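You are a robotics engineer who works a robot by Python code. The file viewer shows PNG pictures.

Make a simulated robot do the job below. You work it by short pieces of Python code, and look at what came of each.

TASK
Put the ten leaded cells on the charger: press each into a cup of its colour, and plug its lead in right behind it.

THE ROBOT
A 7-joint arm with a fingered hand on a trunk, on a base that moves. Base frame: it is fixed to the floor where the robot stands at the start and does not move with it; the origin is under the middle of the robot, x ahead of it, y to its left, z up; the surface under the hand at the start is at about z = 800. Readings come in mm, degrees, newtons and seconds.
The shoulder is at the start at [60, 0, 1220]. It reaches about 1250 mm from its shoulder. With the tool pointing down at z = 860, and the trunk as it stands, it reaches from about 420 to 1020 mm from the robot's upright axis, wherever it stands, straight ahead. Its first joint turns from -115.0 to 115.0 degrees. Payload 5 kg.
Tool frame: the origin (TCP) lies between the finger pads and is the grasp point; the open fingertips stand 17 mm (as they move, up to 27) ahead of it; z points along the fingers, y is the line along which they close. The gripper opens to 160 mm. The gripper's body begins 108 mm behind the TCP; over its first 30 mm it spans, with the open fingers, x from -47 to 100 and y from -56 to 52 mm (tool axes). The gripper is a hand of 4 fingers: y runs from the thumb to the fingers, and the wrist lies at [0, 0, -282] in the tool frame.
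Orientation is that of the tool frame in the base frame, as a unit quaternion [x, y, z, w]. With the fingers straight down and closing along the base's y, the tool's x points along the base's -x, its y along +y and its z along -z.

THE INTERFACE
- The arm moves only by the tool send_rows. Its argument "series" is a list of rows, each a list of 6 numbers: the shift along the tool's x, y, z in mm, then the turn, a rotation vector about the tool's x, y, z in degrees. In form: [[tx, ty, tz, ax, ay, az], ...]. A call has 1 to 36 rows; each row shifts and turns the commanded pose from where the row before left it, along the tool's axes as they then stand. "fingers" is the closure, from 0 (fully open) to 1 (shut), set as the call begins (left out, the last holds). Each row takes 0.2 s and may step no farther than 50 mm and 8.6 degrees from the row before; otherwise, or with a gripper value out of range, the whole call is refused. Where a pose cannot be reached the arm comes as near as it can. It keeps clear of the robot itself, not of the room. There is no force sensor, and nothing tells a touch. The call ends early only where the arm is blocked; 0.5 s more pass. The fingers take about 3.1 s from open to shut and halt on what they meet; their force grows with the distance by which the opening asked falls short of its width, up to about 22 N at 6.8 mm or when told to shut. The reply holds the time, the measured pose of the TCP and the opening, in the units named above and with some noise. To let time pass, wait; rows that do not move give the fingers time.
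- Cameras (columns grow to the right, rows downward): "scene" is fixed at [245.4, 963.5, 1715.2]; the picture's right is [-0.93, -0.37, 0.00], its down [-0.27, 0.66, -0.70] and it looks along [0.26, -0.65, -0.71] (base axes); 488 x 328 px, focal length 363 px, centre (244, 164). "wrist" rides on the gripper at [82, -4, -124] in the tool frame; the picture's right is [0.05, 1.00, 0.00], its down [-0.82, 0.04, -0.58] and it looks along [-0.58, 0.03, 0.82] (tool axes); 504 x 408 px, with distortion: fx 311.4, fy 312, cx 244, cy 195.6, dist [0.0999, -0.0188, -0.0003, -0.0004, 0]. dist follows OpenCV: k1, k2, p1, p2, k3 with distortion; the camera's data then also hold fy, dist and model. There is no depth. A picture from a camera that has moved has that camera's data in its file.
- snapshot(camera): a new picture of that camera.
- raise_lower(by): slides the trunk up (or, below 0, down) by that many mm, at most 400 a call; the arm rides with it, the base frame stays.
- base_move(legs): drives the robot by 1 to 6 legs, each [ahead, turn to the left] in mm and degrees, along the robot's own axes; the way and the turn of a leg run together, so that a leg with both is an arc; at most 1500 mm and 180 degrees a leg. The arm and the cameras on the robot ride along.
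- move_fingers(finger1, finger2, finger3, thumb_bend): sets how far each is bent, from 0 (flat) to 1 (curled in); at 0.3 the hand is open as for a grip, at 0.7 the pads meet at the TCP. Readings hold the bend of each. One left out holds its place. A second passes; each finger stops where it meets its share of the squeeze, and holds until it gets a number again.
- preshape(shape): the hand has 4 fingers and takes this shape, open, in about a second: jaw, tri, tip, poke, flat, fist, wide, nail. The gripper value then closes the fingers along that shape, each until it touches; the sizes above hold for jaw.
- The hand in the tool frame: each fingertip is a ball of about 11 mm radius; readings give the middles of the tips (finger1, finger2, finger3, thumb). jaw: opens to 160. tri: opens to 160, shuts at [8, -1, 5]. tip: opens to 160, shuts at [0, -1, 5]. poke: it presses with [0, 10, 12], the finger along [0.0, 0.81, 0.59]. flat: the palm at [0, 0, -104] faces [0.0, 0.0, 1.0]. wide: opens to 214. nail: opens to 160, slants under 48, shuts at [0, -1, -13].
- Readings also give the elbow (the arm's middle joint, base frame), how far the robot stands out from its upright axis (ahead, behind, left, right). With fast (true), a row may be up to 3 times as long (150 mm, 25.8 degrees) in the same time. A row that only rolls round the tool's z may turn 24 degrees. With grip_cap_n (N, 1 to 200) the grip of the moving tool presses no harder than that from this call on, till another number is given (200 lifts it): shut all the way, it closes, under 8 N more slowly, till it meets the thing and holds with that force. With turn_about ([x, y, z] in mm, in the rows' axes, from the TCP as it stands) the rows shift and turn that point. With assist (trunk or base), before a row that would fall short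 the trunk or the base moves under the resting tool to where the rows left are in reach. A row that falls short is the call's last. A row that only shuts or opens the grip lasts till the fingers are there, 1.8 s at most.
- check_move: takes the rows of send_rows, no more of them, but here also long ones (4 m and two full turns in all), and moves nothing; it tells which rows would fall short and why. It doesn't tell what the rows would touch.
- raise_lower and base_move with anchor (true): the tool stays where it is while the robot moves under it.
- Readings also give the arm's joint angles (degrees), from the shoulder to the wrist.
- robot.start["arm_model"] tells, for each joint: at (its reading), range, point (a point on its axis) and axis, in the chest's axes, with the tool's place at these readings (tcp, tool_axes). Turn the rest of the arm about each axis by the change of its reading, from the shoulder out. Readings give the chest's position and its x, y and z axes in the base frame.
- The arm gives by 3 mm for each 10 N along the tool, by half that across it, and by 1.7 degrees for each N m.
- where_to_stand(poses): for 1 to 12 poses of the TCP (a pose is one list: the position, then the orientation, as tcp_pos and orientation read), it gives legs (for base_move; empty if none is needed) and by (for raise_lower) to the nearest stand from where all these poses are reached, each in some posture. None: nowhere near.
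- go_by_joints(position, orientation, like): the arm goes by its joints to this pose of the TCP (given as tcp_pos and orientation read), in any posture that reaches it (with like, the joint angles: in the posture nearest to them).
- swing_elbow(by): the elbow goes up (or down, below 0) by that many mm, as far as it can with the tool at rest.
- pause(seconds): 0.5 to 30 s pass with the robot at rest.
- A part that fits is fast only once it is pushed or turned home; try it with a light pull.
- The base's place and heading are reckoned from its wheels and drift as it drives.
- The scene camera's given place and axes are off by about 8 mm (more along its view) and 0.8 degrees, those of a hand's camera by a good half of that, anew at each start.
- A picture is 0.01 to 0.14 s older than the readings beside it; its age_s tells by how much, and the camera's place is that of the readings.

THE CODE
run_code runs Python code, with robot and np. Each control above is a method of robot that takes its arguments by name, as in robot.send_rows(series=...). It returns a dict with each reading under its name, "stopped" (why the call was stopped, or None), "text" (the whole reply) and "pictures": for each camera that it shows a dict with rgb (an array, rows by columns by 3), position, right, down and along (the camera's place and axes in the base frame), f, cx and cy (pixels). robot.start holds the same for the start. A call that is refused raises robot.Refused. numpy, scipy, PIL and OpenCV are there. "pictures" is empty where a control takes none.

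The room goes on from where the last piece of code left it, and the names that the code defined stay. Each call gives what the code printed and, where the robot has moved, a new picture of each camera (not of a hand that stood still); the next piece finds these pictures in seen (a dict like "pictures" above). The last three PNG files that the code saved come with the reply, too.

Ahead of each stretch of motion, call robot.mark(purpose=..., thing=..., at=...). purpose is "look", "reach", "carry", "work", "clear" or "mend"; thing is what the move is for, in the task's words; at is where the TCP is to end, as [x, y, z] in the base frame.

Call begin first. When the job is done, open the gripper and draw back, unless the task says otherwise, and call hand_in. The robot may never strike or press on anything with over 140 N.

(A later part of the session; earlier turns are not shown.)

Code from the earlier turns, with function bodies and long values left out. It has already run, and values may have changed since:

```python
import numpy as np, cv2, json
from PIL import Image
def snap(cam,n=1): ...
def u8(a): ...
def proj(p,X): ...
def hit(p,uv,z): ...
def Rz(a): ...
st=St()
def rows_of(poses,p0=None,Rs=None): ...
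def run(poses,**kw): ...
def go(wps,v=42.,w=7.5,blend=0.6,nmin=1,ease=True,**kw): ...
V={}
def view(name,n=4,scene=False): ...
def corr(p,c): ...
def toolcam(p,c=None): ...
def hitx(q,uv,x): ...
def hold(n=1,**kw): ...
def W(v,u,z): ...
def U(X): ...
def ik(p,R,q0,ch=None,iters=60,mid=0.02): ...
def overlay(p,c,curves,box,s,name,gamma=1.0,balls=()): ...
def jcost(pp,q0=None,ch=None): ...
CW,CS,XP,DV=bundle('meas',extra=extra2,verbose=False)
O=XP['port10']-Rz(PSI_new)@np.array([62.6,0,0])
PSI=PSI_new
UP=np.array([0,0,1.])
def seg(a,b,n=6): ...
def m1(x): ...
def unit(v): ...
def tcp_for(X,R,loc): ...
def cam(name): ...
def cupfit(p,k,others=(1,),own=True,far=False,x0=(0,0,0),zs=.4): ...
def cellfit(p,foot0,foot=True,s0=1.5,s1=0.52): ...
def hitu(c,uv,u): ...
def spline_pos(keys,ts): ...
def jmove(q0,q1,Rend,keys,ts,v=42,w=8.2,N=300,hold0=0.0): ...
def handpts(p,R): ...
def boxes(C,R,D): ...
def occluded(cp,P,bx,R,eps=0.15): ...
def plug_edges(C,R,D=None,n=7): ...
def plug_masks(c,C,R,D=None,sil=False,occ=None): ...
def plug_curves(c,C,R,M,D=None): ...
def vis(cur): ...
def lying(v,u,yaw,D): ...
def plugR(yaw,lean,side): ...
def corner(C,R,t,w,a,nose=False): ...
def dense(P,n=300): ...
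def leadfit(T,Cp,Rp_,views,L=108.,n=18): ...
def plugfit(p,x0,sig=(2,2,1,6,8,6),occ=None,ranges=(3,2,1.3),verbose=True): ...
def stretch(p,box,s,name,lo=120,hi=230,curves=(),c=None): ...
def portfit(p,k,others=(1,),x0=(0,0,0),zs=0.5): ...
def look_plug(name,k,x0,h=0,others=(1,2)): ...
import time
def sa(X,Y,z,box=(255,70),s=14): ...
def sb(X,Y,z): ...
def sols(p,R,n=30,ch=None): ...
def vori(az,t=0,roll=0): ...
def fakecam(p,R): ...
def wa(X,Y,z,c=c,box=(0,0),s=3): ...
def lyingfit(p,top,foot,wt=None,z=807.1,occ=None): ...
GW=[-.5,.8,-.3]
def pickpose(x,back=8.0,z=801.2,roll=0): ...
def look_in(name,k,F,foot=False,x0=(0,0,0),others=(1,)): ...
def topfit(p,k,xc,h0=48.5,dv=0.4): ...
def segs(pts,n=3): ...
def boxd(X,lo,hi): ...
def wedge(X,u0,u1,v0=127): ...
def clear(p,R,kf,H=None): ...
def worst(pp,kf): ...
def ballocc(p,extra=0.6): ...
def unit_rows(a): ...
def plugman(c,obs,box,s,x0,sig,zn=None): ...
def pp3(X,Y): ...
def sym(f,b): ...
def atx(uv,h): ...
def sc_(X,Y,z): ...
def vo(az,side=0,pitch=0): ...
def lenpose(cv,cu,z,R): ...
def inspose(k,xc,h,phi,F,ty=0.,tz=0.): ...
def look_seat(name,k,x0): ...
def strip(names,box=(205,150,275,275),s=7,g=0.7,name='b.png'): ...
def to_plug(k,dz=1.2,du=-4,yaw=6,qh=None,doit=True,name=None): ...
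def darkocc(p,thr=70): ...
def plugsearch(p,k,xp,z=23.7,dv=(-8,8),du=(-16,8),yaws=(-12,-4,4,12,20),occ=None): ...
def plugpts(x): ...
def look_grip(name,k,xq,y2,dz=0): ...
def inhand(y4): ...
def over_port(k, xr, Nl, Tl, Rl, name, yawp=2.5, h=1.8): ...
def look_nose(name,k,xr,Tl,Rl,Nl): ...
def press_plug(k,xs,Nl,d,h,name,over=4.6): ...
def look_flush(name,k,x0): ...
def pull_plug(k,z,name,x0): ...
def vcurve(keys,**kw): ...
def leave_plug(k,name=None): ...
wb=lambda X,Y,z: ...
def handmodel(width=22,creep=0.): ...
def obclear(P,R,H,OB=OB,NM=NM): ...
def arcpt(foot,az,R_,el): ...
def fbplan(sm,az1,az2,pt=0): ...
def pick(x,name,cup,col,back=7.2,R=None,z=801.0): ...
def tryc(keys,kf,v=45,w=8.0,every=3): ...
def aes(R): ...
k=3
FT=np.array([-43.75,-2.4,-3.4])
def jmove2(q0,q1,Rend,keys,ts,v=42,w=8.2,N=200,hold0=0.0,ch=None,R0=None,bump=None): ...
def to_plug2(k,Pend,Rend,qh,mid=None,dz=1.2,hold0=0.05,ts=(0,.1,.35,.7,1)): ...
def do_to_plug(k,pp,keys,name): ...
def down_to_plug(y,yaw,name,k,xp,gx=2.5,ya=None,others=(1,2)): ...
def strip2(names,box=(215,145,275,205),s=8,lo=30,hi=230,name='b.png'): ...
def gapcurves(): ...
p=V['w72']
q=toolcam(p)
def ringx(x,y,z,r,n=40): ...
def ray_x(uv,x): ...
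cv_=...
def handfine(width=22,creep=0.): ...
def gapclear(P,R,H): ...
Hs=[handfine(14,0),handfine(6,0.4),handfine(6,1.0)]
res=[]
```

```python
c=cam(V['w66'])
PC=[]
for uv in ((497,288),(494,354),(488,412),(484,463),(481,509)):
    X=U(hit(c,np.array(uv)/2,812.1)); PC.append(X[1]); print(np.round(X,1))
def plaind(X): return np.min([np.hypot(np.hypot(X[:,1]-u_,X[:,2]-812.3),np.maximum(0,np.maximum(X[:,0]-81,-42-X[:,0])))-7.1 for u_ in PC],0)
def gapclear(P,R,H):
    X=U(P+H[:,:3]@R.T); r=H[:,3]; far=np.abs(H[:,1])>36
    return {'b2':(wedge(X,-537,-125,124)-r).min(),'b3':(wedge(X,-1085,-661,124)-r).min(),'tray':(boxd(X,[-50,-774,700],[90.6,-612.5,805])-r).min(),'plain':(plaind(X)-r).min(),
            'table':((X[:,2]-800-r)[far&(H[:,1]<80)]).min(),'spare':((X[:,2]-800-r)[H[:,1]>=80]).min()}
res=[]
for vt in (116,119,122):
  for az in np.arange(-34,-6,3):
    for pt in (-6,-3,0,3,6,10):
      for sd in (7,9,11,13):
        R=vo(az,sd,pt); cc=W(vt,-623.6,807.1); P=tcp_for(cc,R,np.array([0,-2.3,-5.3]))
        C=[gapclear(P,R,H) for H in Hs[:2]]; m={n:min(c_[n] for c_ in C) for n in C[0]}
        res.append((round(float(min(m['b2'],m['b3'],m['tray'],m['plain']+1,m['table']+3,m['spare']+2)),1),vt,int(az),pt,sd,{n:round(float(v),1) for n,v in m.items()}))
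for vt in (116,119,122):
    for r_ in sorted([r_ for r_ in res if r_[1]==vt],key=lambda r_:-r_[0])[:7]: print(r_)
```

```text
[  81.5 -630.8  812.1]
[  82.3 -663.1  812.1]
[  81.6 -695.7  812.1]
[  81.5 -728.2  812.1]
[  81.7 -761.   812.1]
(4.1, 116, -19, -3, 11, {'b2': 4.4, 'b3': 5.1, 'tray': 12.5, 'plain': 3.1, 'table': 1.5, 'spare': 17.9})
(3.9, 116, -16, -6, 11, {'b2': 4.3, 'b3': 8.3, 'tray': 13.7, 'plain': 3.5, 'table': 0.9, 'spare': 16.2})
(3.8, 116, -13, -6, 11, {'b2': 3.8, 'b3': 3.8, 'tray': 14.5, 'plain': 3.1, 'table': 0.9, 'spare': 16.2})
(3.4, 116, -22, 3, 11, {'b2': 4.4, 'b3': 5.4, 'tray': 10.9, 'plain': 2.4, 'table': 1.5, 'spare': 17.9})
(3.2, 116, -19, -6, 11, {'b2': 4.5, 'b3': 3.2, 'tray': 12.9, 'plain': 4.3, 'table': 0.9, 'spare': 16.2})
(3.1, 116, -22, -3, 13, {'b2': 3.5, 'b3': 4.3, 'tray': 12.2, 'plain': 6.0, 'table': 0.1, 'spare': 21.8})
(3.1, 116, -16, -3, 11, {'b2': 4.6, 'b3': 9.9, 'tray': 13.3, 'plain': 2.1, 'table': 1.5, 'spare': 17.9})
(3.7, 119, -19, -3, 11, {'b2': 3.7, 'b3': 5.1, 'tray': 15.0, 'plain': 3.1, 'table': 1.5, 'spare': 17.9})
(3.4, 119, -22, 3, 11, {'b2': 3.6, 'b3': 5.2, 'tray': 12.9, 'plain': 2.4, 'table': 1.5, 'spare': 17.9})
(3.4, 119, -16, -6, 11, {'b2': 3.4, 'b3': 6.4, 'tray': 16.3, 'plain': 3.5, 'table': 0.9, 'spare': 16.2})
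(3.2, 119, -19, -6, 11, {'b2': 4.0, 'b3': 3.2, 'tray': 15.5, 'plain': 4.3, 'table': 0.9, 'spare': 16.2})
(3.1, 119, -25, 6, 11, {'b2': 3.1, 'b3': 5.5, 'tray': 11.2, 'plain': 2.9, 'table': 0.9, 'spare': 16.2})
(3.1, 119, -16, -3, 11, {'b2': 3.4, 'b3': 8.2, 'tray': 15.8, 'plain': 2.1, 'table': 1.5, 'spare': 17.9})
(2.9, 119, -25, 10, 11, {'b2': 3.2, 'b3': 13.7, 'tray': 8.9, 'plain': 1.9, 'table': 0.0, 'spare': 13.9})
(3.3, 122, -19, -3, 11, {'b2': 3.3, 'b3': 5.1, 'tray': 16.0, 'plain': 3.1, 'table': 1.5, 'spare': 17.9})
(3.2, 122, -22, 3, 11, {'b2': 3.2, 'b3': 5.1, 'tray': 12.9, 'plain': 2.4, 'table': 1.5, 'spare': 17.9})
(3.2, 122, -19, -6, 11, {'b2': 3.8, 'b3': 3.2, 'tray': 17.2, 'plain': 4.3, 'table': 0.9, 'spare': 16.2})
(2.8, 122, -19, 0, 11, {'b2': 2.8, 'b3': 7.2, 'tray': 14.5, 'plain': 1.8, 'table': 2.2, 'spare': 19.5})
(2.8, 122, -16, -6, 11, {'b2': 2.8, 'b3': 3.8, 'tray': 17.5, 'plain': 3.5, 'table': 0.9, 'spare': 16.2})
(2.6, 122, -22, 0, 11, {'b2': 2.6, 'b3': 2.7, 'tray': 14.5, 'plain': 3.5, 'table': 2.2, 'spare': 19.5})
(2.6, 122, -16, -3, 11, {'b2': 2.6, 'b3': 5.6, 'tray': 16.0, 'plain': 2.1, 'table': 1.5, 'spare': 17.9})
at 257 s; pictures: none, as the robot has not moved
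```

```python
for n,q in V.items():
    if 'cmd' in q:
        a_=U(q['cmd'][0])
        if a_[0]<-60 and a_[1]>-200: print(n,np.round(a_,1),np.round(aes(q['cmd'][1])),q['width'])
print({k_:v for k_,v in st.last.items() if k_ not in('pictures','text')})
def rectify(p,v0,v1,u0,u1,z,s,name,g=0.7,grid=50):
    c=cam(p) if 'cmd' in p else p
    vv,uu=np.meshgrid(np.arange(v1,v0,-1/s),np.arange(u1,u0,-1/s),indexing='ij')
    X=O+np.stack([vv,uu,np.full_like(vv,z)],-1).reshape(-1,3)@Rz(PSI).T; uv=proj(c,X).reshape(*vv.shape,2).astype(np.float32)
    im=cv2.remap(u8(255*(np.clip(p['rgb'],0,255)/255)**g),uv[...,0],uv[...,1],cv2.INTER_CUBIC)
    for v_ in range(int(np.ceil(v0/grid))*grid,int(v1),grid):
        cv2.line(im,(0,int((v1-v_)*s)),(im.shape[1],int((v1-v_)*s)),(255,255,0),1); cv2.putText(im,str(v_),(2,int((v1-v_)*s)-2),0,.45,(255,0,0),1)
    for u_ in range(int(np.ceil(u0/grid))*grid,int(u1),grid):
        cv2.line(im,(int((u1-u_)*s),0),(int((u1-u_)*s),im.shape[0]),(255,255,0),1); cv2.putText(im,str(u_),(int((u1-u_)*s)+2,12),0,.45,(255,0,0),1)
    Image.fromarray(im).save(name)
sc=snap('scene',8); rectify(corr(sc,CS),-280,0,-300,300,803,2,'a.png',0.9)
```

```text
w1 [-116.3    6.2 1010. ] [179.  12.   0.] 66.8
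w2 [-179.7  -16.   869.5] [180.  26.   0.] 28.9
w3 [-190.8  -17.4  816.5] [180.  31.   0.] 29.2
w4 [-190.8  -17.4  817.5] [180.  31.   0.] 9.9
w5 [-180.4  -17.2  892.5] [180.  31.   0.] 0.0
w6 [-187.3  -18.   908. ] [180.  10.   0.] 27.3
w7 [-191.7  -19.6  805.5] [-180.    4.    0.] 20.7
w8 [-191.7  -20.9  799.2] [-180.    4.    0.] 8.6
w9 [-191.7  -20.9  839.2] [-180.    4.    0.] 6.6
w9b [-191.7  -20.9  839.2] [-180.    4.    0.] 6.6
w10 [-129.4  344.6  960. ] [180.  -0.   0.] 6.5
w11 [-189.3  382.7  818. ] [180.  -0.   0.] 115.0
w12 [-190.3  382.7  802. ] [180.   2.   0.] 22.6
w13 [-185.8  378.6  810.2] [ 0. -0.  0.] 22.7
w14 [-185.9  379.7  801.2] [ 0. -0.  0.] 7.4
w15 [-184.4  359.7  870. ] [ 0. -0.  0.] 6.6
{'stopped': None, 'clock': 257.2, 'tcp_pos': [733.6, 381.2, 847.7], 'orientation': [0.128, 0.992, 0.021, 0.002], 'width': 1.1, 'shape': 'nail', 'bend': [0.24, 0.74, 0.27, 0.6], 'fingertips': [[30.1, 97.2, 4.3], [0.3, 12.2, -11.4], [-29.6, 94.1, 4.9], [-0.6, -14.8, -13.3]], 'joint angles': [-20.4, 57.3, 13.1, 84.3, -14.9, 38.3, -36.2], 'elbow': [472.5, 161.9, 1452.8], "joints allow a turn about the tool's z of": [260.0, -160.0], 'trunk travel left (down, up)': [-575.0, 415.0], 'robot x, y, heading': [1.8, 0.3, 0.1], 'stands out': [800.0, 310.0, 501.0, 350.0], 'chest position': [-0.3, 0.2, 1219.3], 'chest axes': [[1.0, 0.0, -0.0002], [0.0, 1.0, -0.0003], [0.0002, 0.0003, 1.0]]}
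at 257 s; pictures: a.png
```

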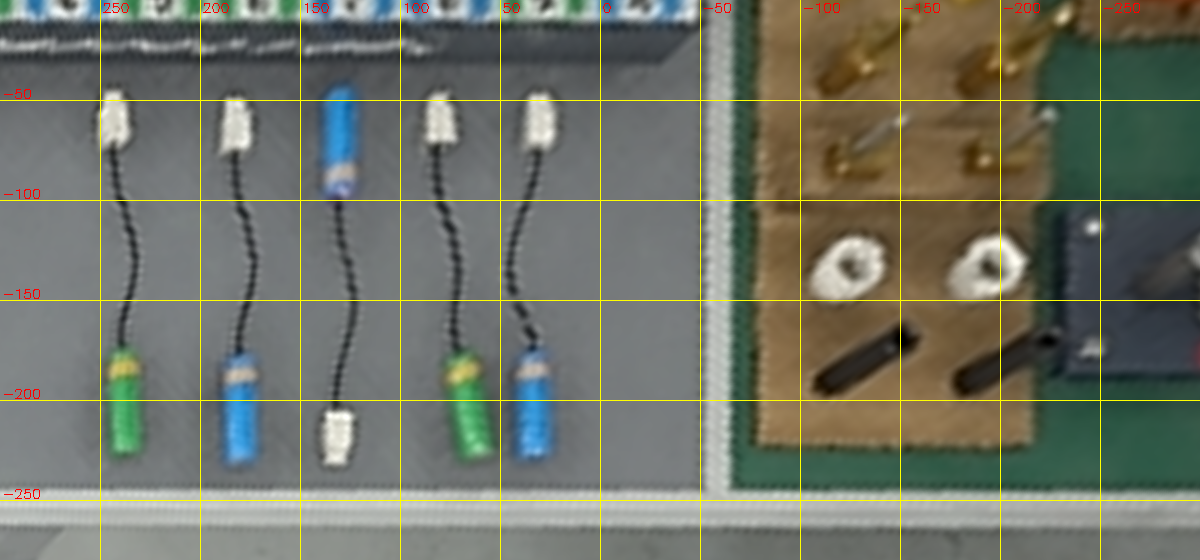

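```python
RG=vo(-17,11,-3); PG=tcp_for(W(120,-623.6,807.1),RG,np.array([0,-2.3,-5.3])); print(U(PG))
print({n:round(float(min(gapclear(PG,RG,H)[n] for H in (handfine(18,0),handfine(6,.4)))),1) for n in ('b2','b3','tray','plain','table')})
for nm,P_,R_ in (('G1',PG,RG),('lay-60',W(-143,-659,801),vo(-60)),('pick-60',W(-125,-690,801),vo(-60)),('pick-100',W(-143,-690,801),vo(-100)),('ins6',*inspose(4,np.zeros(3),0,20,FT))):
    for qh in ([0,45,0,110,0,30,150],[0,45,0,110,0,30,-150],[0,45,0,110,150,-30,-30],[0,45,0,110,-150,-30,30],[0,45,0,110,90,-10,30]):
        q,e,er,el=ik(P_,R_,qh,iters=150); print(nm,np.round(q),round(e+er,1))
```

```text
[ 118.81 -626.65  802.34]
{'b2': 2.0, 'b3': 8.3, 'tray': 16.0, 'plain': 2.4, 'table': 1.2}
G1 [ 25.  52.  -9. 107.  -9.  25. 103.] 0.0
G1 [  77.   79.   63.  107.  -89.   73. -172.] 35.6
G1 [ 55.  57.  30. 107. 118. -42. -37.] 0.0
G1 [  -2.   64.  -44.  107. -126.  -36. -128.] 0.0
G1 [ 60.  59.  36. 107. 113. -46. -34.] 0.0
lay-60 [ 55.  44.   1. 140.   7.  -4. 107.] 0.0
lay-60 [   9.   61.  -47.  140.  -78.  -41. -155.] 0.0
lay-60 [ 39.  46. -15. 140. 113.  12.   5.] 0.0
lay-60 [  62.   45.    9.  140. -126.    8. -122.] 0.0
lay-60 [ 60.  45.   6. 140.  43.  -6.  70.] 0.0
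pick-60 [ 56.  45.   0. 136.   6.  -0. 106.] 0.0
pick-60 [  32.   49.  -25.  136.  -86.  -19. -156.] 0.0
pick-60 [ 54.  45.  -2. 136. 109.   1.   4.] 0.0
pick-60 [  57.   45.    1.  136. -124.    1. -124.] 0.0
pick-60 [ 57.  45.   1. 136.  47.  -1.  65.] 0.0
pick-100 [ 60.  45.   2. 138.  37.  -3. 113.] 0.0
pick-100 [  41.   46.  -18.  138.  -79.  -13. -127.] 0.0
pick-100 [ 51.  45.  -7. 137. 113.   5.  39.] 0.0
pick-100 [  63.   45.    6.  138. -117.    5.  -94.] 0.0
pick-100 [ 62.  45.   5. 138.  58.  -4.  91.] 0.0
ins6 [ -91.  139. -119.   76.   57.   71.  172.] 0.5
ins6 [ -75.   83.  -29.   76.  -60.   73. -121.] 0.0
ins6 [-72.  82. -24.  76. 115. -76.  60.] 0.0
ins6 [ -95.  134. -109.   76. -132.  -66.   -4.] 0.0
ins6 [-61.  79.  -6.  76. 100. -88.  64.] 0.0
at 257 s; pictures: none, as the robot has not moved
```

```python
a=U(st.p); g=U(PG)
keys=[[*a,183.3,2.6,0],[a[0]+3,a[1]+1,912,184,2.6,0],[58,105,975,203,3,0],[35,-250,985,278,6,0],[70,-560,935,336,10,-2],[106,-623,872,343,11,-3],[g[0],g[1],g[2]+26,343,11,-3]]
pp=vcurve(keys,v=45,w=8); cst,E,Q=jcost(pp); print(len(pp),cst,E,np.round(Q[-1]))
H=handfine(22,0)
for i,(a_,b_) in enumerate(pp):
    d=gapclear(a_,b_,H); e=clear(a_,b_,3); print(i,np.round(U(a_)),np.round(Q[i+1]),{n:round(float(d[n])) for n in('b2','b3','plain')},e['leads'],e['sign'],e['posts'])
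print(robot.check_move(series=rows_of(pp))['text'])
```

```text
26 2428.251764328096 59.54407413464011 [  77.   73.   63.  109.  -84.   70. -172.]
0 [ 63. 142. 866.] [-20.  56.  13.  85. -15.  39. -36.] {'b2': 203, 'b3': 723, 'plain': 686} -19 67 372
1 [ 65. 142. 909.] [-20.  53.  14.  85. -14.  43. -37.] {'b2': 213, 'b3': 726, 'plain': 694} -7 88 376
2 [ 63. 133. 948.] [-17.  49.  17.  86. -15.  45. -43.] {'b2': 214, 'b3': 721, 'plain': 693} 32 119 376
3 [ 60. 117. 969.] [-15.  47.  19.  89. -16.  46. -50.] {'b2': 207, 'b3': 707, 'plain': 685} 52 125 374
4 [ 57.  98. 976.] [-12.  46.  22.  91. -18.  46. -58.] {'b2': 194, 'b3': 690, 'plain': 671} 59 125 355
5 [ 54.  73. 978.] [ -8.  44.  24.  94. -19.  45. -65.] {'b2': 178, 'b3': 668, 'plain': 652} 62 123 330
6 [ 51.  43. 980.] [ -5.  43.  26.  98. -21.  44. -73.] {'b2': 159, 'b3': 643, 'plain': 629} 63 122 305
7 [ 48.   8. 981.] [ -0.  42.  29. 102. -22.  43. -82.] {'b2': 141, 'b3': 615, 'plain': 604} 65 119 281
8 [ 45. -30. 982.] [  5.  40.  31. 105. -23.  43. -90.] {'b2': 124, 'b3': 585, 'plain': 574} 67 117 259
9 [ 42. -70. 983.] [ 10.  39.  34. 109. -25.  42. -99.] {'b2': 112, 'b3': 543, 'plain': 536} 83 120 225
10 [  39. -112.  984.] [  15.   38.   36.  112.  -27.   42. -108.] {'b2': 108, 'b3': 500, 'plain': 500} 104 132 172
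11 [  37. -154.  985.] [  21.   37.   38.  115.  -29.   42. -117.] {'b2': 108, 'b3': 458, 'plain': 466} 138 149 124
12 [  36. -197.  985.] [  26.   37.   40.  118.  -31.   42. -126.] {'b2': 110, 'b3': 419, 'plain': 435} 184 171 91
13 [  35. -237.  985.] [  32.   36.   43.  119.  -33.   43. -135.] {'b2': 110, 'b3': 381, 'plain': 388} 227 194 87
14 [  35. -277.  985.] [  37.   37.   45.  121.  -36.   44. -144.] {'b2': 109, 'b3': 347, 'plain': 342} 257 218 84
15 [  37. -315.  983.] [  42.   37.   46.  122.  -39.   45. -153.] {'b2': 107, 'b3': 314, 'plain': 297} 286 242 84
16 [  39. -353.  979.] [  47.   38.   48.  123.  -42.   46. -161.] {'b2': 106, 'b3': 282, 'plain': 257} 313 267 85
17 [  43. -392.  974.] [  52.   40.   50.  123.  -46.   48. -169.] {'b2': 104, 'b3': 250, 'plain': 221} 339 293 90
18 [  47. -432.  968.] [  58.   43.   54.  123.  -52.   51. -172.] {'b2': 102, 'b3': 216, 'plain': 190} 368 321 118
19 [  53. -473.  960.] [  65.   48.   58.  122.  -59.   56. -172.] {'b2': 99, 'b3': 181, 'plain': 167} 398 352 161
20 [  60. -515.  949.] [  70.   52.   62.  121.  -65.   60. -172.] {'b2': 90, 'b3': 145, 'plain': 152} 431 385 206
21 [  69. -556.  936.] [  74.   57.   64.  119.  -70.   64. -172.] {'b2': 76, 'b3': 111, 'plain': 133} 465 418 232
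22 [  83. -592.  916.] [  77.   61.   65.  117.  -74.   67. -172.] {'b2': 65, 'b3': 74, 'plain': 103} 497 446 243
23 [ 100. -618.  886.] [  77.   65.   64.  114.  -77.   69. -172.] {'b2': 41, 'b3': 35, 'plain': 72} 521 466 257
24 [ 115. -626.  845.] [  77.   70.   63.  111.  -81.   70. -172.] {'b2': 11, 'b3': 10, 'plain': 40} 530 471 266
25 [ 119. -627.  828.] [  77.   73.   63.  109.  -84.   70. -172.] {'b2': 4, 'b3': 8, 'plain': 30} 531 471 269
would fall short: row 21, 22, 23, 24, 25, 26 (row 21: joint 7 at its end (1 is at the shoulder); short by 29.0 mm and 5.0 degrees; another posture of the arm reaches the last pose; with assist the robot looks for a place from which the rows are in reach)
fingertips at the last pose, as now bent (base frame): [[518.0, -463.0, 843.0], [544.0, -374.0, 843.0], [471.0, -425.0, 844.0], [559.0, -352.0, 839.0]]
at 257 s; pictures: scene, wrist
```

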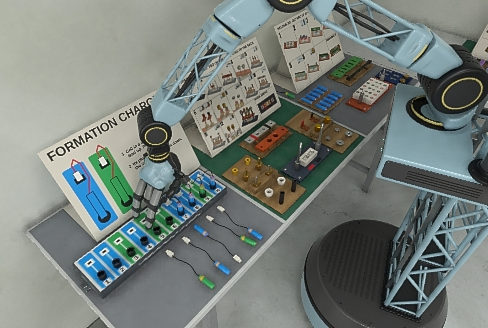

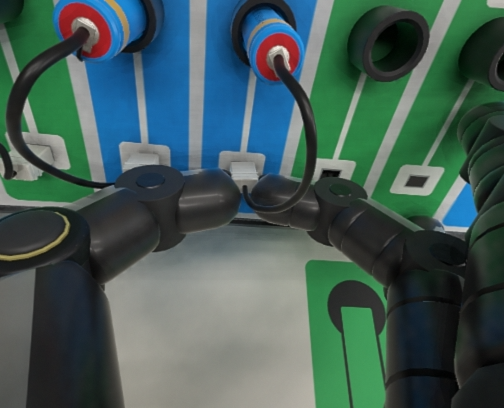

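```python
keys=[[*a,183.3,2.6,0],[a[0]+3,a[1]+1,912,182.5,2.6,0],[52,112,975,160,3,0],[25,-230,985,70,6,0],[66,-550,935,-6,10,-2],[106,-623,872,-17,11,-3],[g[0],g[1],g[2]+26,-17,11,-3]]
pp=vcurve(keys,v=46,w=8.3); cst,E,Q=jcost(pp); print(len(pp),cst,E,np.round(Q[-1]))
for i,(a_,b_) in enumerate(pp):
    d=gapclear(a_,b_,H); e=clear(a_,b_,3); print(i,np.round(U(a_)),np.round(Q[i+1]),{n:round(float(d[n])) for n in('b2','b3','plain')},e['leads'],e['sign'],e['posts'])
print(robot.check_move(series=rows_of(pp))['text'])
```

```text
29 1241.0101290969087 0.00025334745312903707 [  6.  56. -34. 108.  34.  31.  66.]
0 [ 63. 142. 866.] [-20.  56.  13.  85. -15.  39. -36.] {'b2': 203, 'b3': 723, 'plain': 686} -19 67 372
1 [ 65. 142. 912.] [-20.  52.  14.  85. -14.  43. -36.] {'b2': 214, 'b3': 726, 'plain': 695} -4 86 375
2 [ 61. 135. 949.] [-20.  48.  13.  87. -11.  44. -30.] {'b2': 225, 'b3': 722, 'plain': 695} 33 95 367
3 [ 56. 123. 967.] [-21.  46.  11.  89.  -9.  43. -24.] {'b2': 233, 'b3': 717, 'plain': 690} 51 93 355
4 [ 52. 110. 975.] [-22.  44.   9.  92.  -7.  42. -17.] {'b2': 239, 'b3': 710, 'plain': 681} 59 87 341
5 [ 48.  92. 977.] [-23.  42.   7.  95.  -6.  40. -11.] {'b2': 235, 'b3': 700, 'plain': 667} 61 79 324
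6 [ 45.  68. 979.] [-23.  40.   4.  98.  -4.  38.  -5.] {'b2': 229, 'b3': 687, 'plain': 650} 63 72 304
7 [ 41.  41. 980.] [-24.  38.   2. 102.  -2.  36.   1.] {'b2': 222, 'b3': 670, 'plain': 631} 64 67 283
8 [ 38.  10. 982.] [-24.  36.  -0. 106.  -0.  34.   6.] {'b2': 183, 'b3': 647, 'plain': 610} 65 63 260
9 [ 35. -23. 983.] [-24.  34.  -3. 110.   1.  32.  11.] {'b2': 139, 'b3': 623, 'plain': 588} 67 62 237
10 [ 32. -58. 983.] [-24.  32.  -5. 114.   3.  30.  16.] {'b2': 96, 'b3': 599, 'plain': 563} 78 62 214
11 [ 30. -95. 984.] [-24.  30.  -8. 118.   4.  28.  20.] {'b2': 67, 'b3': 554, 'plain': 536} 102 72 192
12 [  28. -131.  985.] [-24.  29. -11. 121.   6.  27.  25.] {'b2': 67, 'b3': 501, 'plain': 502} 134 77 171
13 [  26. -168.  985.] [-24.  28. -14. 124.   7.  25.  29.] {'b2': 68, 'b3': 449, 'plain': 453} 163 105 152
14 [  25. -203.  985.] [-23.  27. -16. 126.   9.  24.  33.] {'b2': 68, 'b3': 399, 'plain': 406} 189 148 138
15 [  25. -237.  985.] [-23.  26. -19. 128.  10.  24.  36.] {'b2': 70, 'b3': 354, 'plain': 363} 213 195 129
16 [  26. -269.  984.] [-22.  26. -22. 129.  11.  23.  40.] {'b2': 72, 'b3': 313, 'plain': 323} 236 232 126
17 [  27. -301.  982.] [-22.  26. -25. 130.  13.  23.  44.] {'b2': 76, 'b3': 276, 'plain': 287} 256 243 128
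18 [  30. -333.  979.] [-21.  27. -28. 130.  15.  23.  47.] {'b2': 80, 'b3': 244, 'plain': 255} 275 257 133
19 [  33. -365.  976.] [-20.  28. -30. 130.  16.  23.  51.] {'b2': 85, 'b3': 216, 'plain': 227} 296 275 140
20 [  37. -398.  971.] [-18.  29. -32. 130.  18.  24.  54.] {'b2': 91, 'b3': 186, 'plain': 202} 320 299 148
21 [  42. -432.  965.] [-16.  31. -34. 129.  21.  25.  56.] {'b2': 96, 'b3': 153, 'plain': 181} 346 328 157
22 [  48. -468.  957.] [-13.  33. -35. 127.  23.  26.  59.] {'b2': 109, 'b3': 127, 'plain': 165} 375 356 168
23 [  56. -506.  948.] [-10.  36. -37. 125.  25.  27.  61.] {'b2': 97, 'b3': 110, 'plain': 151} 409 380 184
24 [  66. -548.  936.] [ -6.  40. -38. 122.  27.  29.  64.] {'b2': 78, 'b3': 106, 'plain': 134} 449 410 208
25 [  80. -587.  916.] [ -2.  44. -38. 118.  30.  31.  65.] {'b2': 60, 'b3': 87, 'plain': 104} 487 440 231
26 [  99. -617.  887.] [  2.  49. -37. 113.  32.  33.  67.] {'b2': 44, 'b3': 39, 'plain': 74} 519 464 254
27 [ 114. -626.  846.] [  5.  54. -35. 109.  33.  32.  66.] {'b2': 12, 'b3': 10, 'plain': 41} 530 471 266
28 [ 119. -627.  828.] [  6.  56. -34. 108.  34.  31.  66.] {'b2': 4, 'b3': 8, 'plain': 30} 531 471 269
every row is in reach
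fingertips at the last pose, as now bent (base frame): [[518.0, -463.0, 842.0], [543.0, -374.0, 842.0], [471.0, -425.0, 843.0], [559.0, -352.0, 839.0]]
at 257 s; pictures: scene, wrist
```

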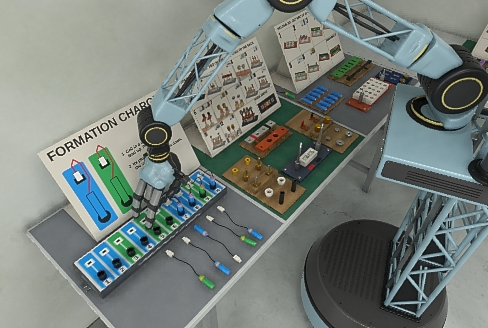

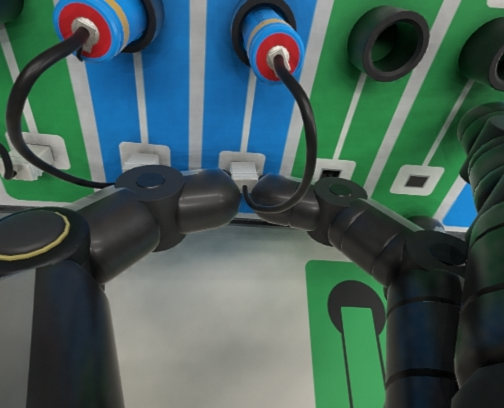

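```python
keys=[[*a,183.3,2.6,0],[a[0]+3,a[1]+1,912,182.5,2.6,0],[52,112,975,160,3,0],[25,-230,985,70,6,0],[62,-550,935,-6,10,-2],[100,-624,875,-17,11,-3],[g[0]-4,g[1]-2,g[2]+28,-17,11,-3]]
pp=vcurve(keys,v=46,w=8.3); assert 'every row is in reach' in robot.check_move(series=rows_of(pp))['text']
leave_plug(k,'w110')
robot.mark(purpose='reach',thing='green cell between the boards',at=[float(x) for x in PG])
run(pp); time.sleep(0.5)
p=view('w111',n=6,scene=True); c=cam(p)
x,cu=lyingfit(p,(163,-624),(114,-623.5),GW)
overlay(p,c,cu+gapcurves()[:4],(0,0,504,408),2,'a.png',0.7); strip2(['w85','w110'])
```

```text
t 258.9 stop None tcp [733.  383.9 849. ] err [1.85 0.66 0.8 ] rot err [ 0.04 -0.13  0.03] w 23.4 J [-20.5, 57.2, 13.2, 84.3, -14.8, 38.4, -36.1]
t 265.2 stop None tcp [ 544.7 -365.2  831.3] err [2.11 0.05 0.96] rot err [ 0.16 -0.07 -0.09] w 22.9 J [6.2, 54.9, -33.3, 108.4, 33.3, 30.7, 66.8]
fit [ 162.78 -627.6    -2.24] sd [0.12 0.23 0.41] rms 0.57 n 40 / 52
at 265 s; pictures: scene, wrist, a.png, b.png
```

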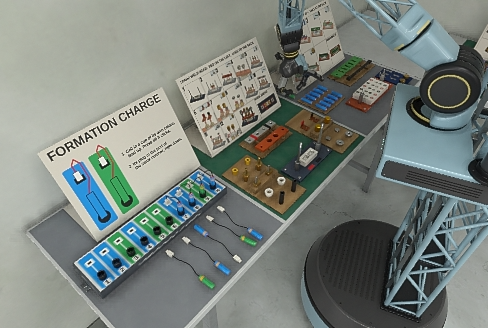

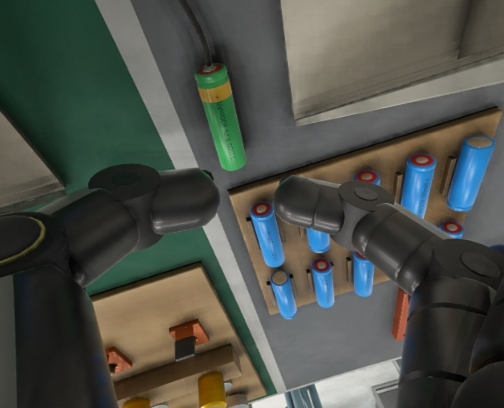

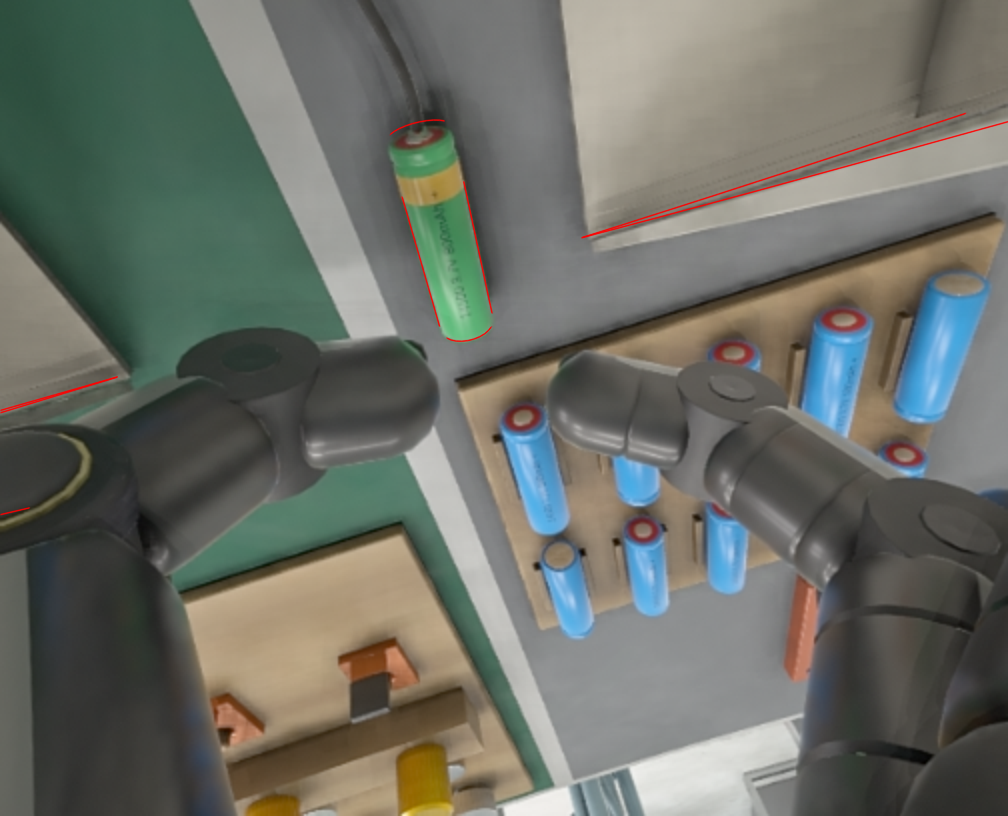

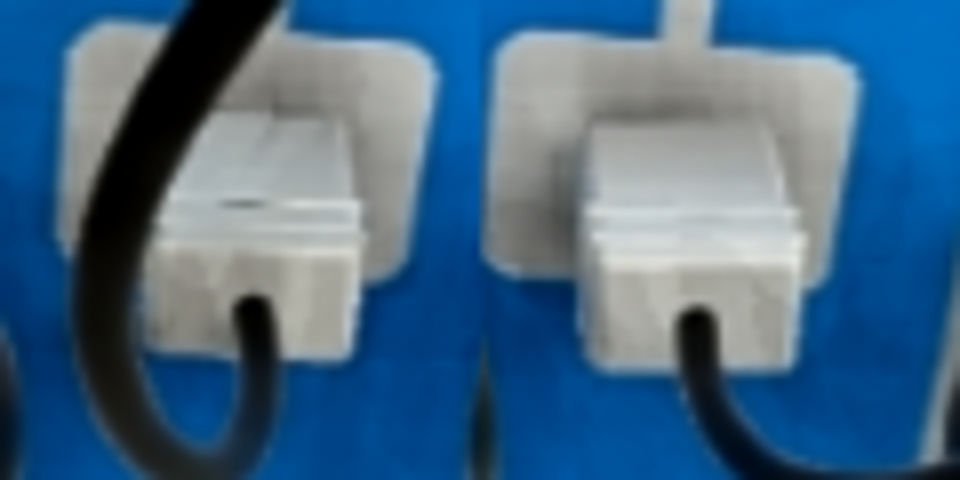

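```python
for uv in ((595,250),(130,373),(458,381)): print(np.round(U(hit(c,np.array(uv)/2,800 if uv[0]!=458 else 805)),1))
def gapclear(P,R,H):
    X=U(P+H[:,:3]@R.T); r=H[:,3]; far=np.abs(H[:,1])>36
    return {'b2':(wedge(X,-539.5,-125,123.5)-r).min(),'b3':(wedge(X,-1085,-662,121.5)-r).min(),'tray':(boxd(X,[-50,-776,700],[90.6,-614.5,805])-r).min(),'plain':(plaind(X+[0,2,0])-r).min(),
            'table':((X[:,2]-800-r)[far&(H[:,1]<80)]).min(),'spare':((X[:,2]-800-r)[H[:,1]>=80]).min()}
for az,pt,sd,vt in ((-17,-3,11,120),(-19,-3,11,119),(-19,-3,10,119),(-18,-5,10,119),(-20,-2,10,119),(-18,-5,10,118)):
    R_=vo(az,sd,pt); P_=tcp_for(W(vt,-626.3,807.1),R_,np.array([0,-2.3,-5.3]))
    print(az,pt,sd,vt,{n:round(float(min(gapclear(P_+UP*h,R_,H_)[n] for H_ in (handfine(16,0),handfine(6,.4)) for h in (0,10,20))),1) for n in ('b2','b3','tray','plain','table')})
H_=handfine(16,0); X=U(P_+H_[:,:3]@R_.T); i=np.argmin(wedge(X,-539.5,-125,123.5)-H_[:,3]); print(H_[i],X[i])
```

```text
[ 118.9 -664.3  800. ]
[ 123.7 -540.3  800. ]
[  94.1 -618.7  805. ]
-17 -3 11 120 {'b2': 2.6, 'b3': 6.6, 'tray': 16.0, 'plain': 2.2, 'table': 1.4}
-19 -3 11 119 {'b2': 3.2, 'b3': 3.4, 'tray': 14.9, 'plain': 2.8, 'table': 1.4}
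-19 -3 10 119 {'b2': 4.0, 'b3': 1.4, 'tray': 14.0, 'plain': 0.9, 'table': 2.1}
-18 -5 10 119 {'b2': 4.0, 'b3': 1.7, 'tray': 15.0, 'plain': 1.4, 'table': 1.7}
-20 -2 10 119 {'b2': 4.1, 'b3': 0.5, 'tray': 13.5, 'plain': 0.9, 'table': 2.3}
-18 -5 10 118 {'b2': 4.2, 'b3': 1.7, 'tray': 14.3, 'plain': 1.4, 'table': 1.7}
[  0.  -66.2 -57.   16. ] [ 143.52 -558.98  846.77]
at 265 s; pictures: none, as the robot has not moved
```

```python
RG=vo(-17.5,11,-3); PG=tcp_for(W(119.3,-626.1,807.1),RG,np.array([0,-2.3,-5.3]))
go([(PG+UP*11,RG,9),(PG,RG,4.5)],ease=False,blend=0.3,fingers=0.895); time.sleep(0.4)
p=view('w112',n=6); stretch(p,(150,80,350,260),5,'a.png',0,220); print(st.last['fingertips'])
```

```text
t 266.5 stop None tcp [ 546.9 -367.7  803.3] err [ 1.35 -0.97  0.96] rot err [ 0.03 -0.    0.04] w 16.7 J [7.5, 57.7, -31.7, 107.0, 34.5, 29.1, 66.8]
[[30.0, 123.0, -13.3], [0.5, 18.1, -11.7], [-30.1, 123.8, -14.3], [0.0, -20.9, -13.8]]
at 266 s; pictures: scene, wrist, a.png
```

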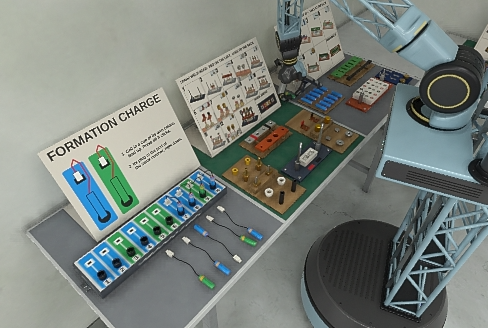

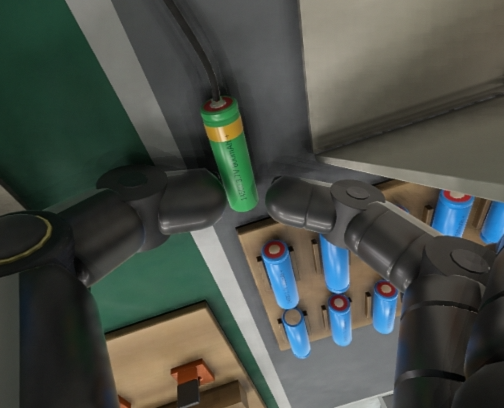

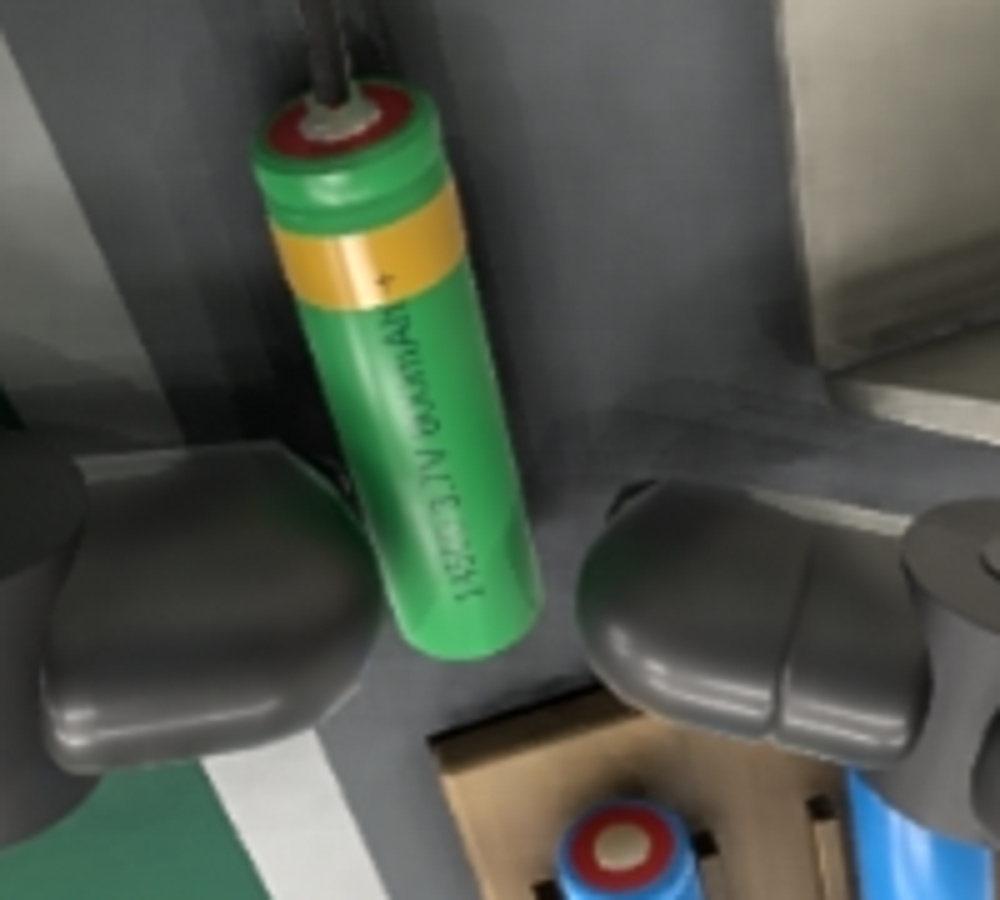

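```python
r=hold(1,fingers=1.0,grip_cap_n=5); print(r['fingertips'])
assert r['width']>3.5
robot.mark(purpose='carry',thing='green cell to the free mat, to grip it at its lead end',at=[float(v) for v in W(-143,-659,801)])
go([(PG+UP*32+Rz(PSI)@np.array([-3,-1,0]),RG)],v=8,ease=False); time.sleep(0.4)
p=view('w113',n=6); stretch(p,(150,60,350,260),5,'a.png',0,220); print(st.last['fingertips'])
```

```text
t 267.6 stop None tcp [ 546.7 -367.6  803.3] err [ 1.15 -0.87  0.96] rot err [ 0.03 -0.    0.04] w 8.8 J [7.5, 57.7, -31.6, 107.0, 34.5, 29.1, 66.7]
[[30.2, 116.3, -6.8], [0.0, 13.5, -12.7], [-29.7, 115.6, -7.9], [-0.6, -18.6, -15.0]]
t 269.1 stop None tcp [ 543.6 -366.8  835.4] err [ 1.21 -0.05  1.06] rot err [ 0.03 -0.    0.04] w 5.4 J [6.2, 54.7, -33.5, 108.4, 33.2, 30.9, 67.1]
[[29.9, 109.1, -1.6], [0.3, 12.9, -11.1], [-29.5, 99.7, 1.8], [-0.3, -16.5, -13.9]]
at 269 s; pictures: scene, wrist, a.png
```

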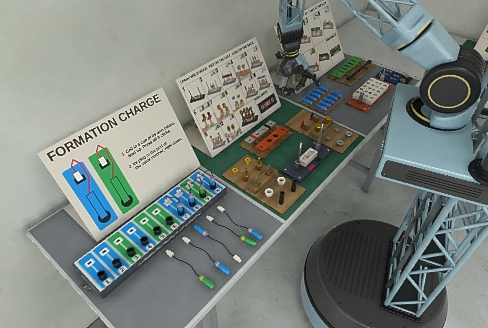

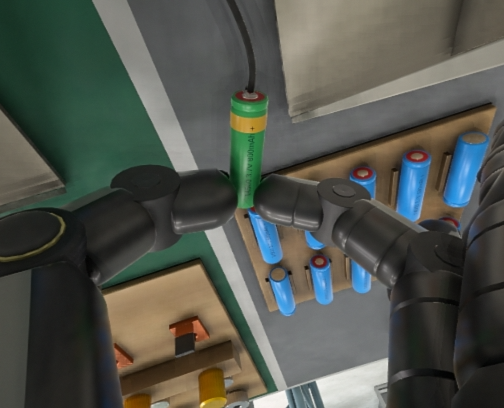

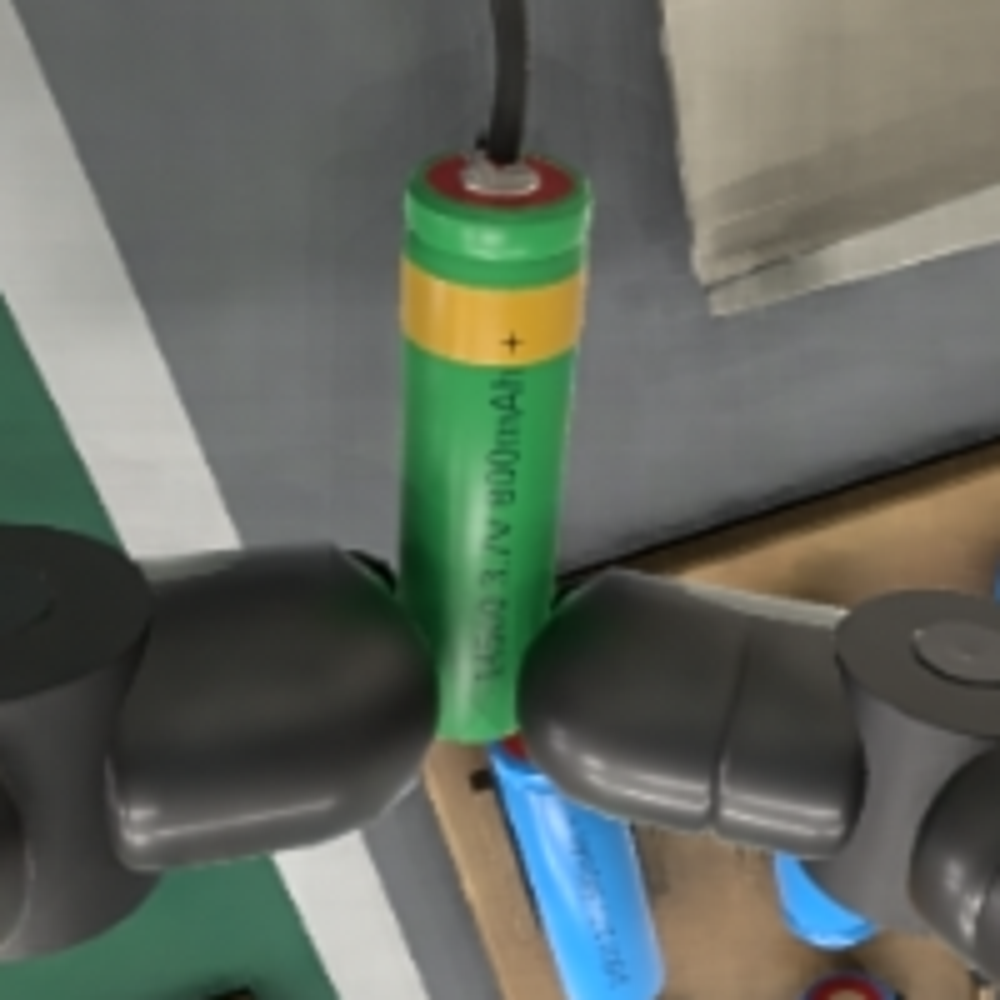

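```python
rectify(V['w45'],-280,20,-860,-520,801,3,'b.png')
y,ce=cellfit(V['w113'],[-5,-2.3,-3.6],foot=False,s0=1.5)
a=U(st.p)
keys=[[*a,-17.5,11,-3],[88,-627,890,-17,9,-3],[25,-635,958,-17,5,-4],[-80,-668,955,-17,2,-10],[-140,-682,905,-17,0,-12],[-185,-671,840,-17,0,-7],[-205,-665,806,-17,0,-1]]
pp=vcurve(keys,v=30,w=6); cst,E,Q=jcost(pp); print(len(pp),cst,E)
H=handfine(6,1.)
for i,(a_,b_) in enumerate(pp):
    d=gapclear(a_,b_,H); o=obclear(a_,b_,H); print(i,np.round(U(a_)),np.round(Q[i+1]),{n:round(float(d[n])) for n in('b2','b3','plain','spare')},o['post1'],o['red'])
print(robot.check_move(series=rows_of(pp))['text'])
```

```text
fit [-6.13 -1.7  -3.65 -0.01 -0.  ] sd [0.48 1.02 0.6  0.02 0.02] rms 0.59 n 10 / 54
17 2041.3618572338455 0.016006013916823752
0 [ 111. -629.  845.] [  6.  53. -34. 110.  33.  31.  67.] {'b2': 17, 'b3': 8, 'plain': 32, 'spare': 46} 165.3 130.3
1 [  98. -627.  872.] [  6.  50. -35. 112.  32.  32.  66.] {'b2': 40, 'b3': 24, 'plain': 55, 'spare': 72} 154.1 131.7
2 [  83. -627.  898.] [  6.  46. -35. 115.  31.  32.  64.] {'b2': 66, 'b3': 47, 'plain': 76, 'spare': 96} 141.6 134.9
3 [  67. -628.  923.] [  6.  43. -36. 117.  31.  33.  63.] {'b2': 93, 'b3': 71, 'plain': 99, 'spare': 119} 132.3 142.3
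4 [  49. -631.  946.] [  6.  39. -37. 119.  30.  35.  62.] {'b2': 121, 'b3': 96, 'plain': 120, 'spare': 139} 124.6 151.1
5 [  23. -635.  958.] [  7.  36. -38. 122.  29.  35.  60.] {'b2': 151, 'b3': 122, 'plain': 130, 'spare': 149} 110.0 151.5
6 [  -6. -643.  958.] [  9.  35. -38. 125.  29.  35.  57.] {'b2': 177, 'b3': 143, 'plain': 128, 'spare': 146} 89.2 145.0
7 [ -34. -653.  957.] [ 11.  35. -38. 126.  28.  35.  55.] {'b2': 202, 'b3': 162, 'plain': 125, 'spare': 144} 73.6 141.0
8 [ -62. -663.  956.] [ 14.  34. -38. 128.  28.  36.  53.] {'b2': 226, 'b3': 182, 'plain': 122, 'spare': 140} 66.3 132.9
9 [ -90. -671.  952.] [ 16.  34. -38. 130.  28.  35.  50.] {'b2': 249, 'b3': 202, 'plain': 124, 'spare': 135} 53.0 126.7
10 [-113. -678.  935.] [ 20.  35. -36. 131.  29.  34.  46.] {'b2': 262, 'b3': 212, 'plain': 117, 'spare': 115} 29.4 107.4
11 [-133. -682.  913.] [ 24.  37. -33. 133.  31.  31.  42.] {'b2': 270, 'b3': 218, 'plain': 112, 'spare': 92} 6.7 84.2
12 [-152. -681.  890.] [ 28.  38. -30. 135.  34.  26.  38.] {'b2': 275, 'b3': 224, 'plain': 112, 'spare': 70} 9.8 61.5
13 [-169. -676.  866.] [ 33.  39. -25. 137.  39.  19.  33.] {'b2': 278, 'b3': 232, 'plain': 110, 'spare': 46} 18.4 38.2
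14 [-184. -671.  841.] [ 43.  40. -15. 140.  44.  10.  26.] {'b2': 282, 'b3': 240, 'plain': 114, 'spare': 23} 31.0 18.7
15 [-199. -667.  816.] [ 62.  42.   3. 144.  47.  -4.  19.] {'b2': 285, 'b3': 251, 'plain': 120, 'spare': 0} 49.6 18.7
16 [-205. -665.  806.] [ 71.  44.  10. 145.  44. -11.  19.] {'b2': 285, 'b3': 257, 'plain': 119, 'spare': -10} 57.7 22.5
every row is in reach
fingertips at the last pose, as now bent (base frame): [[191.0, -408.0, 808.0], [222.0, -313.0, 818.0], [147.0, -366.0, 805.0], [239.0, -288.0, 821.0]]
at 269 s; pictures: scene, wrist, b.png
```

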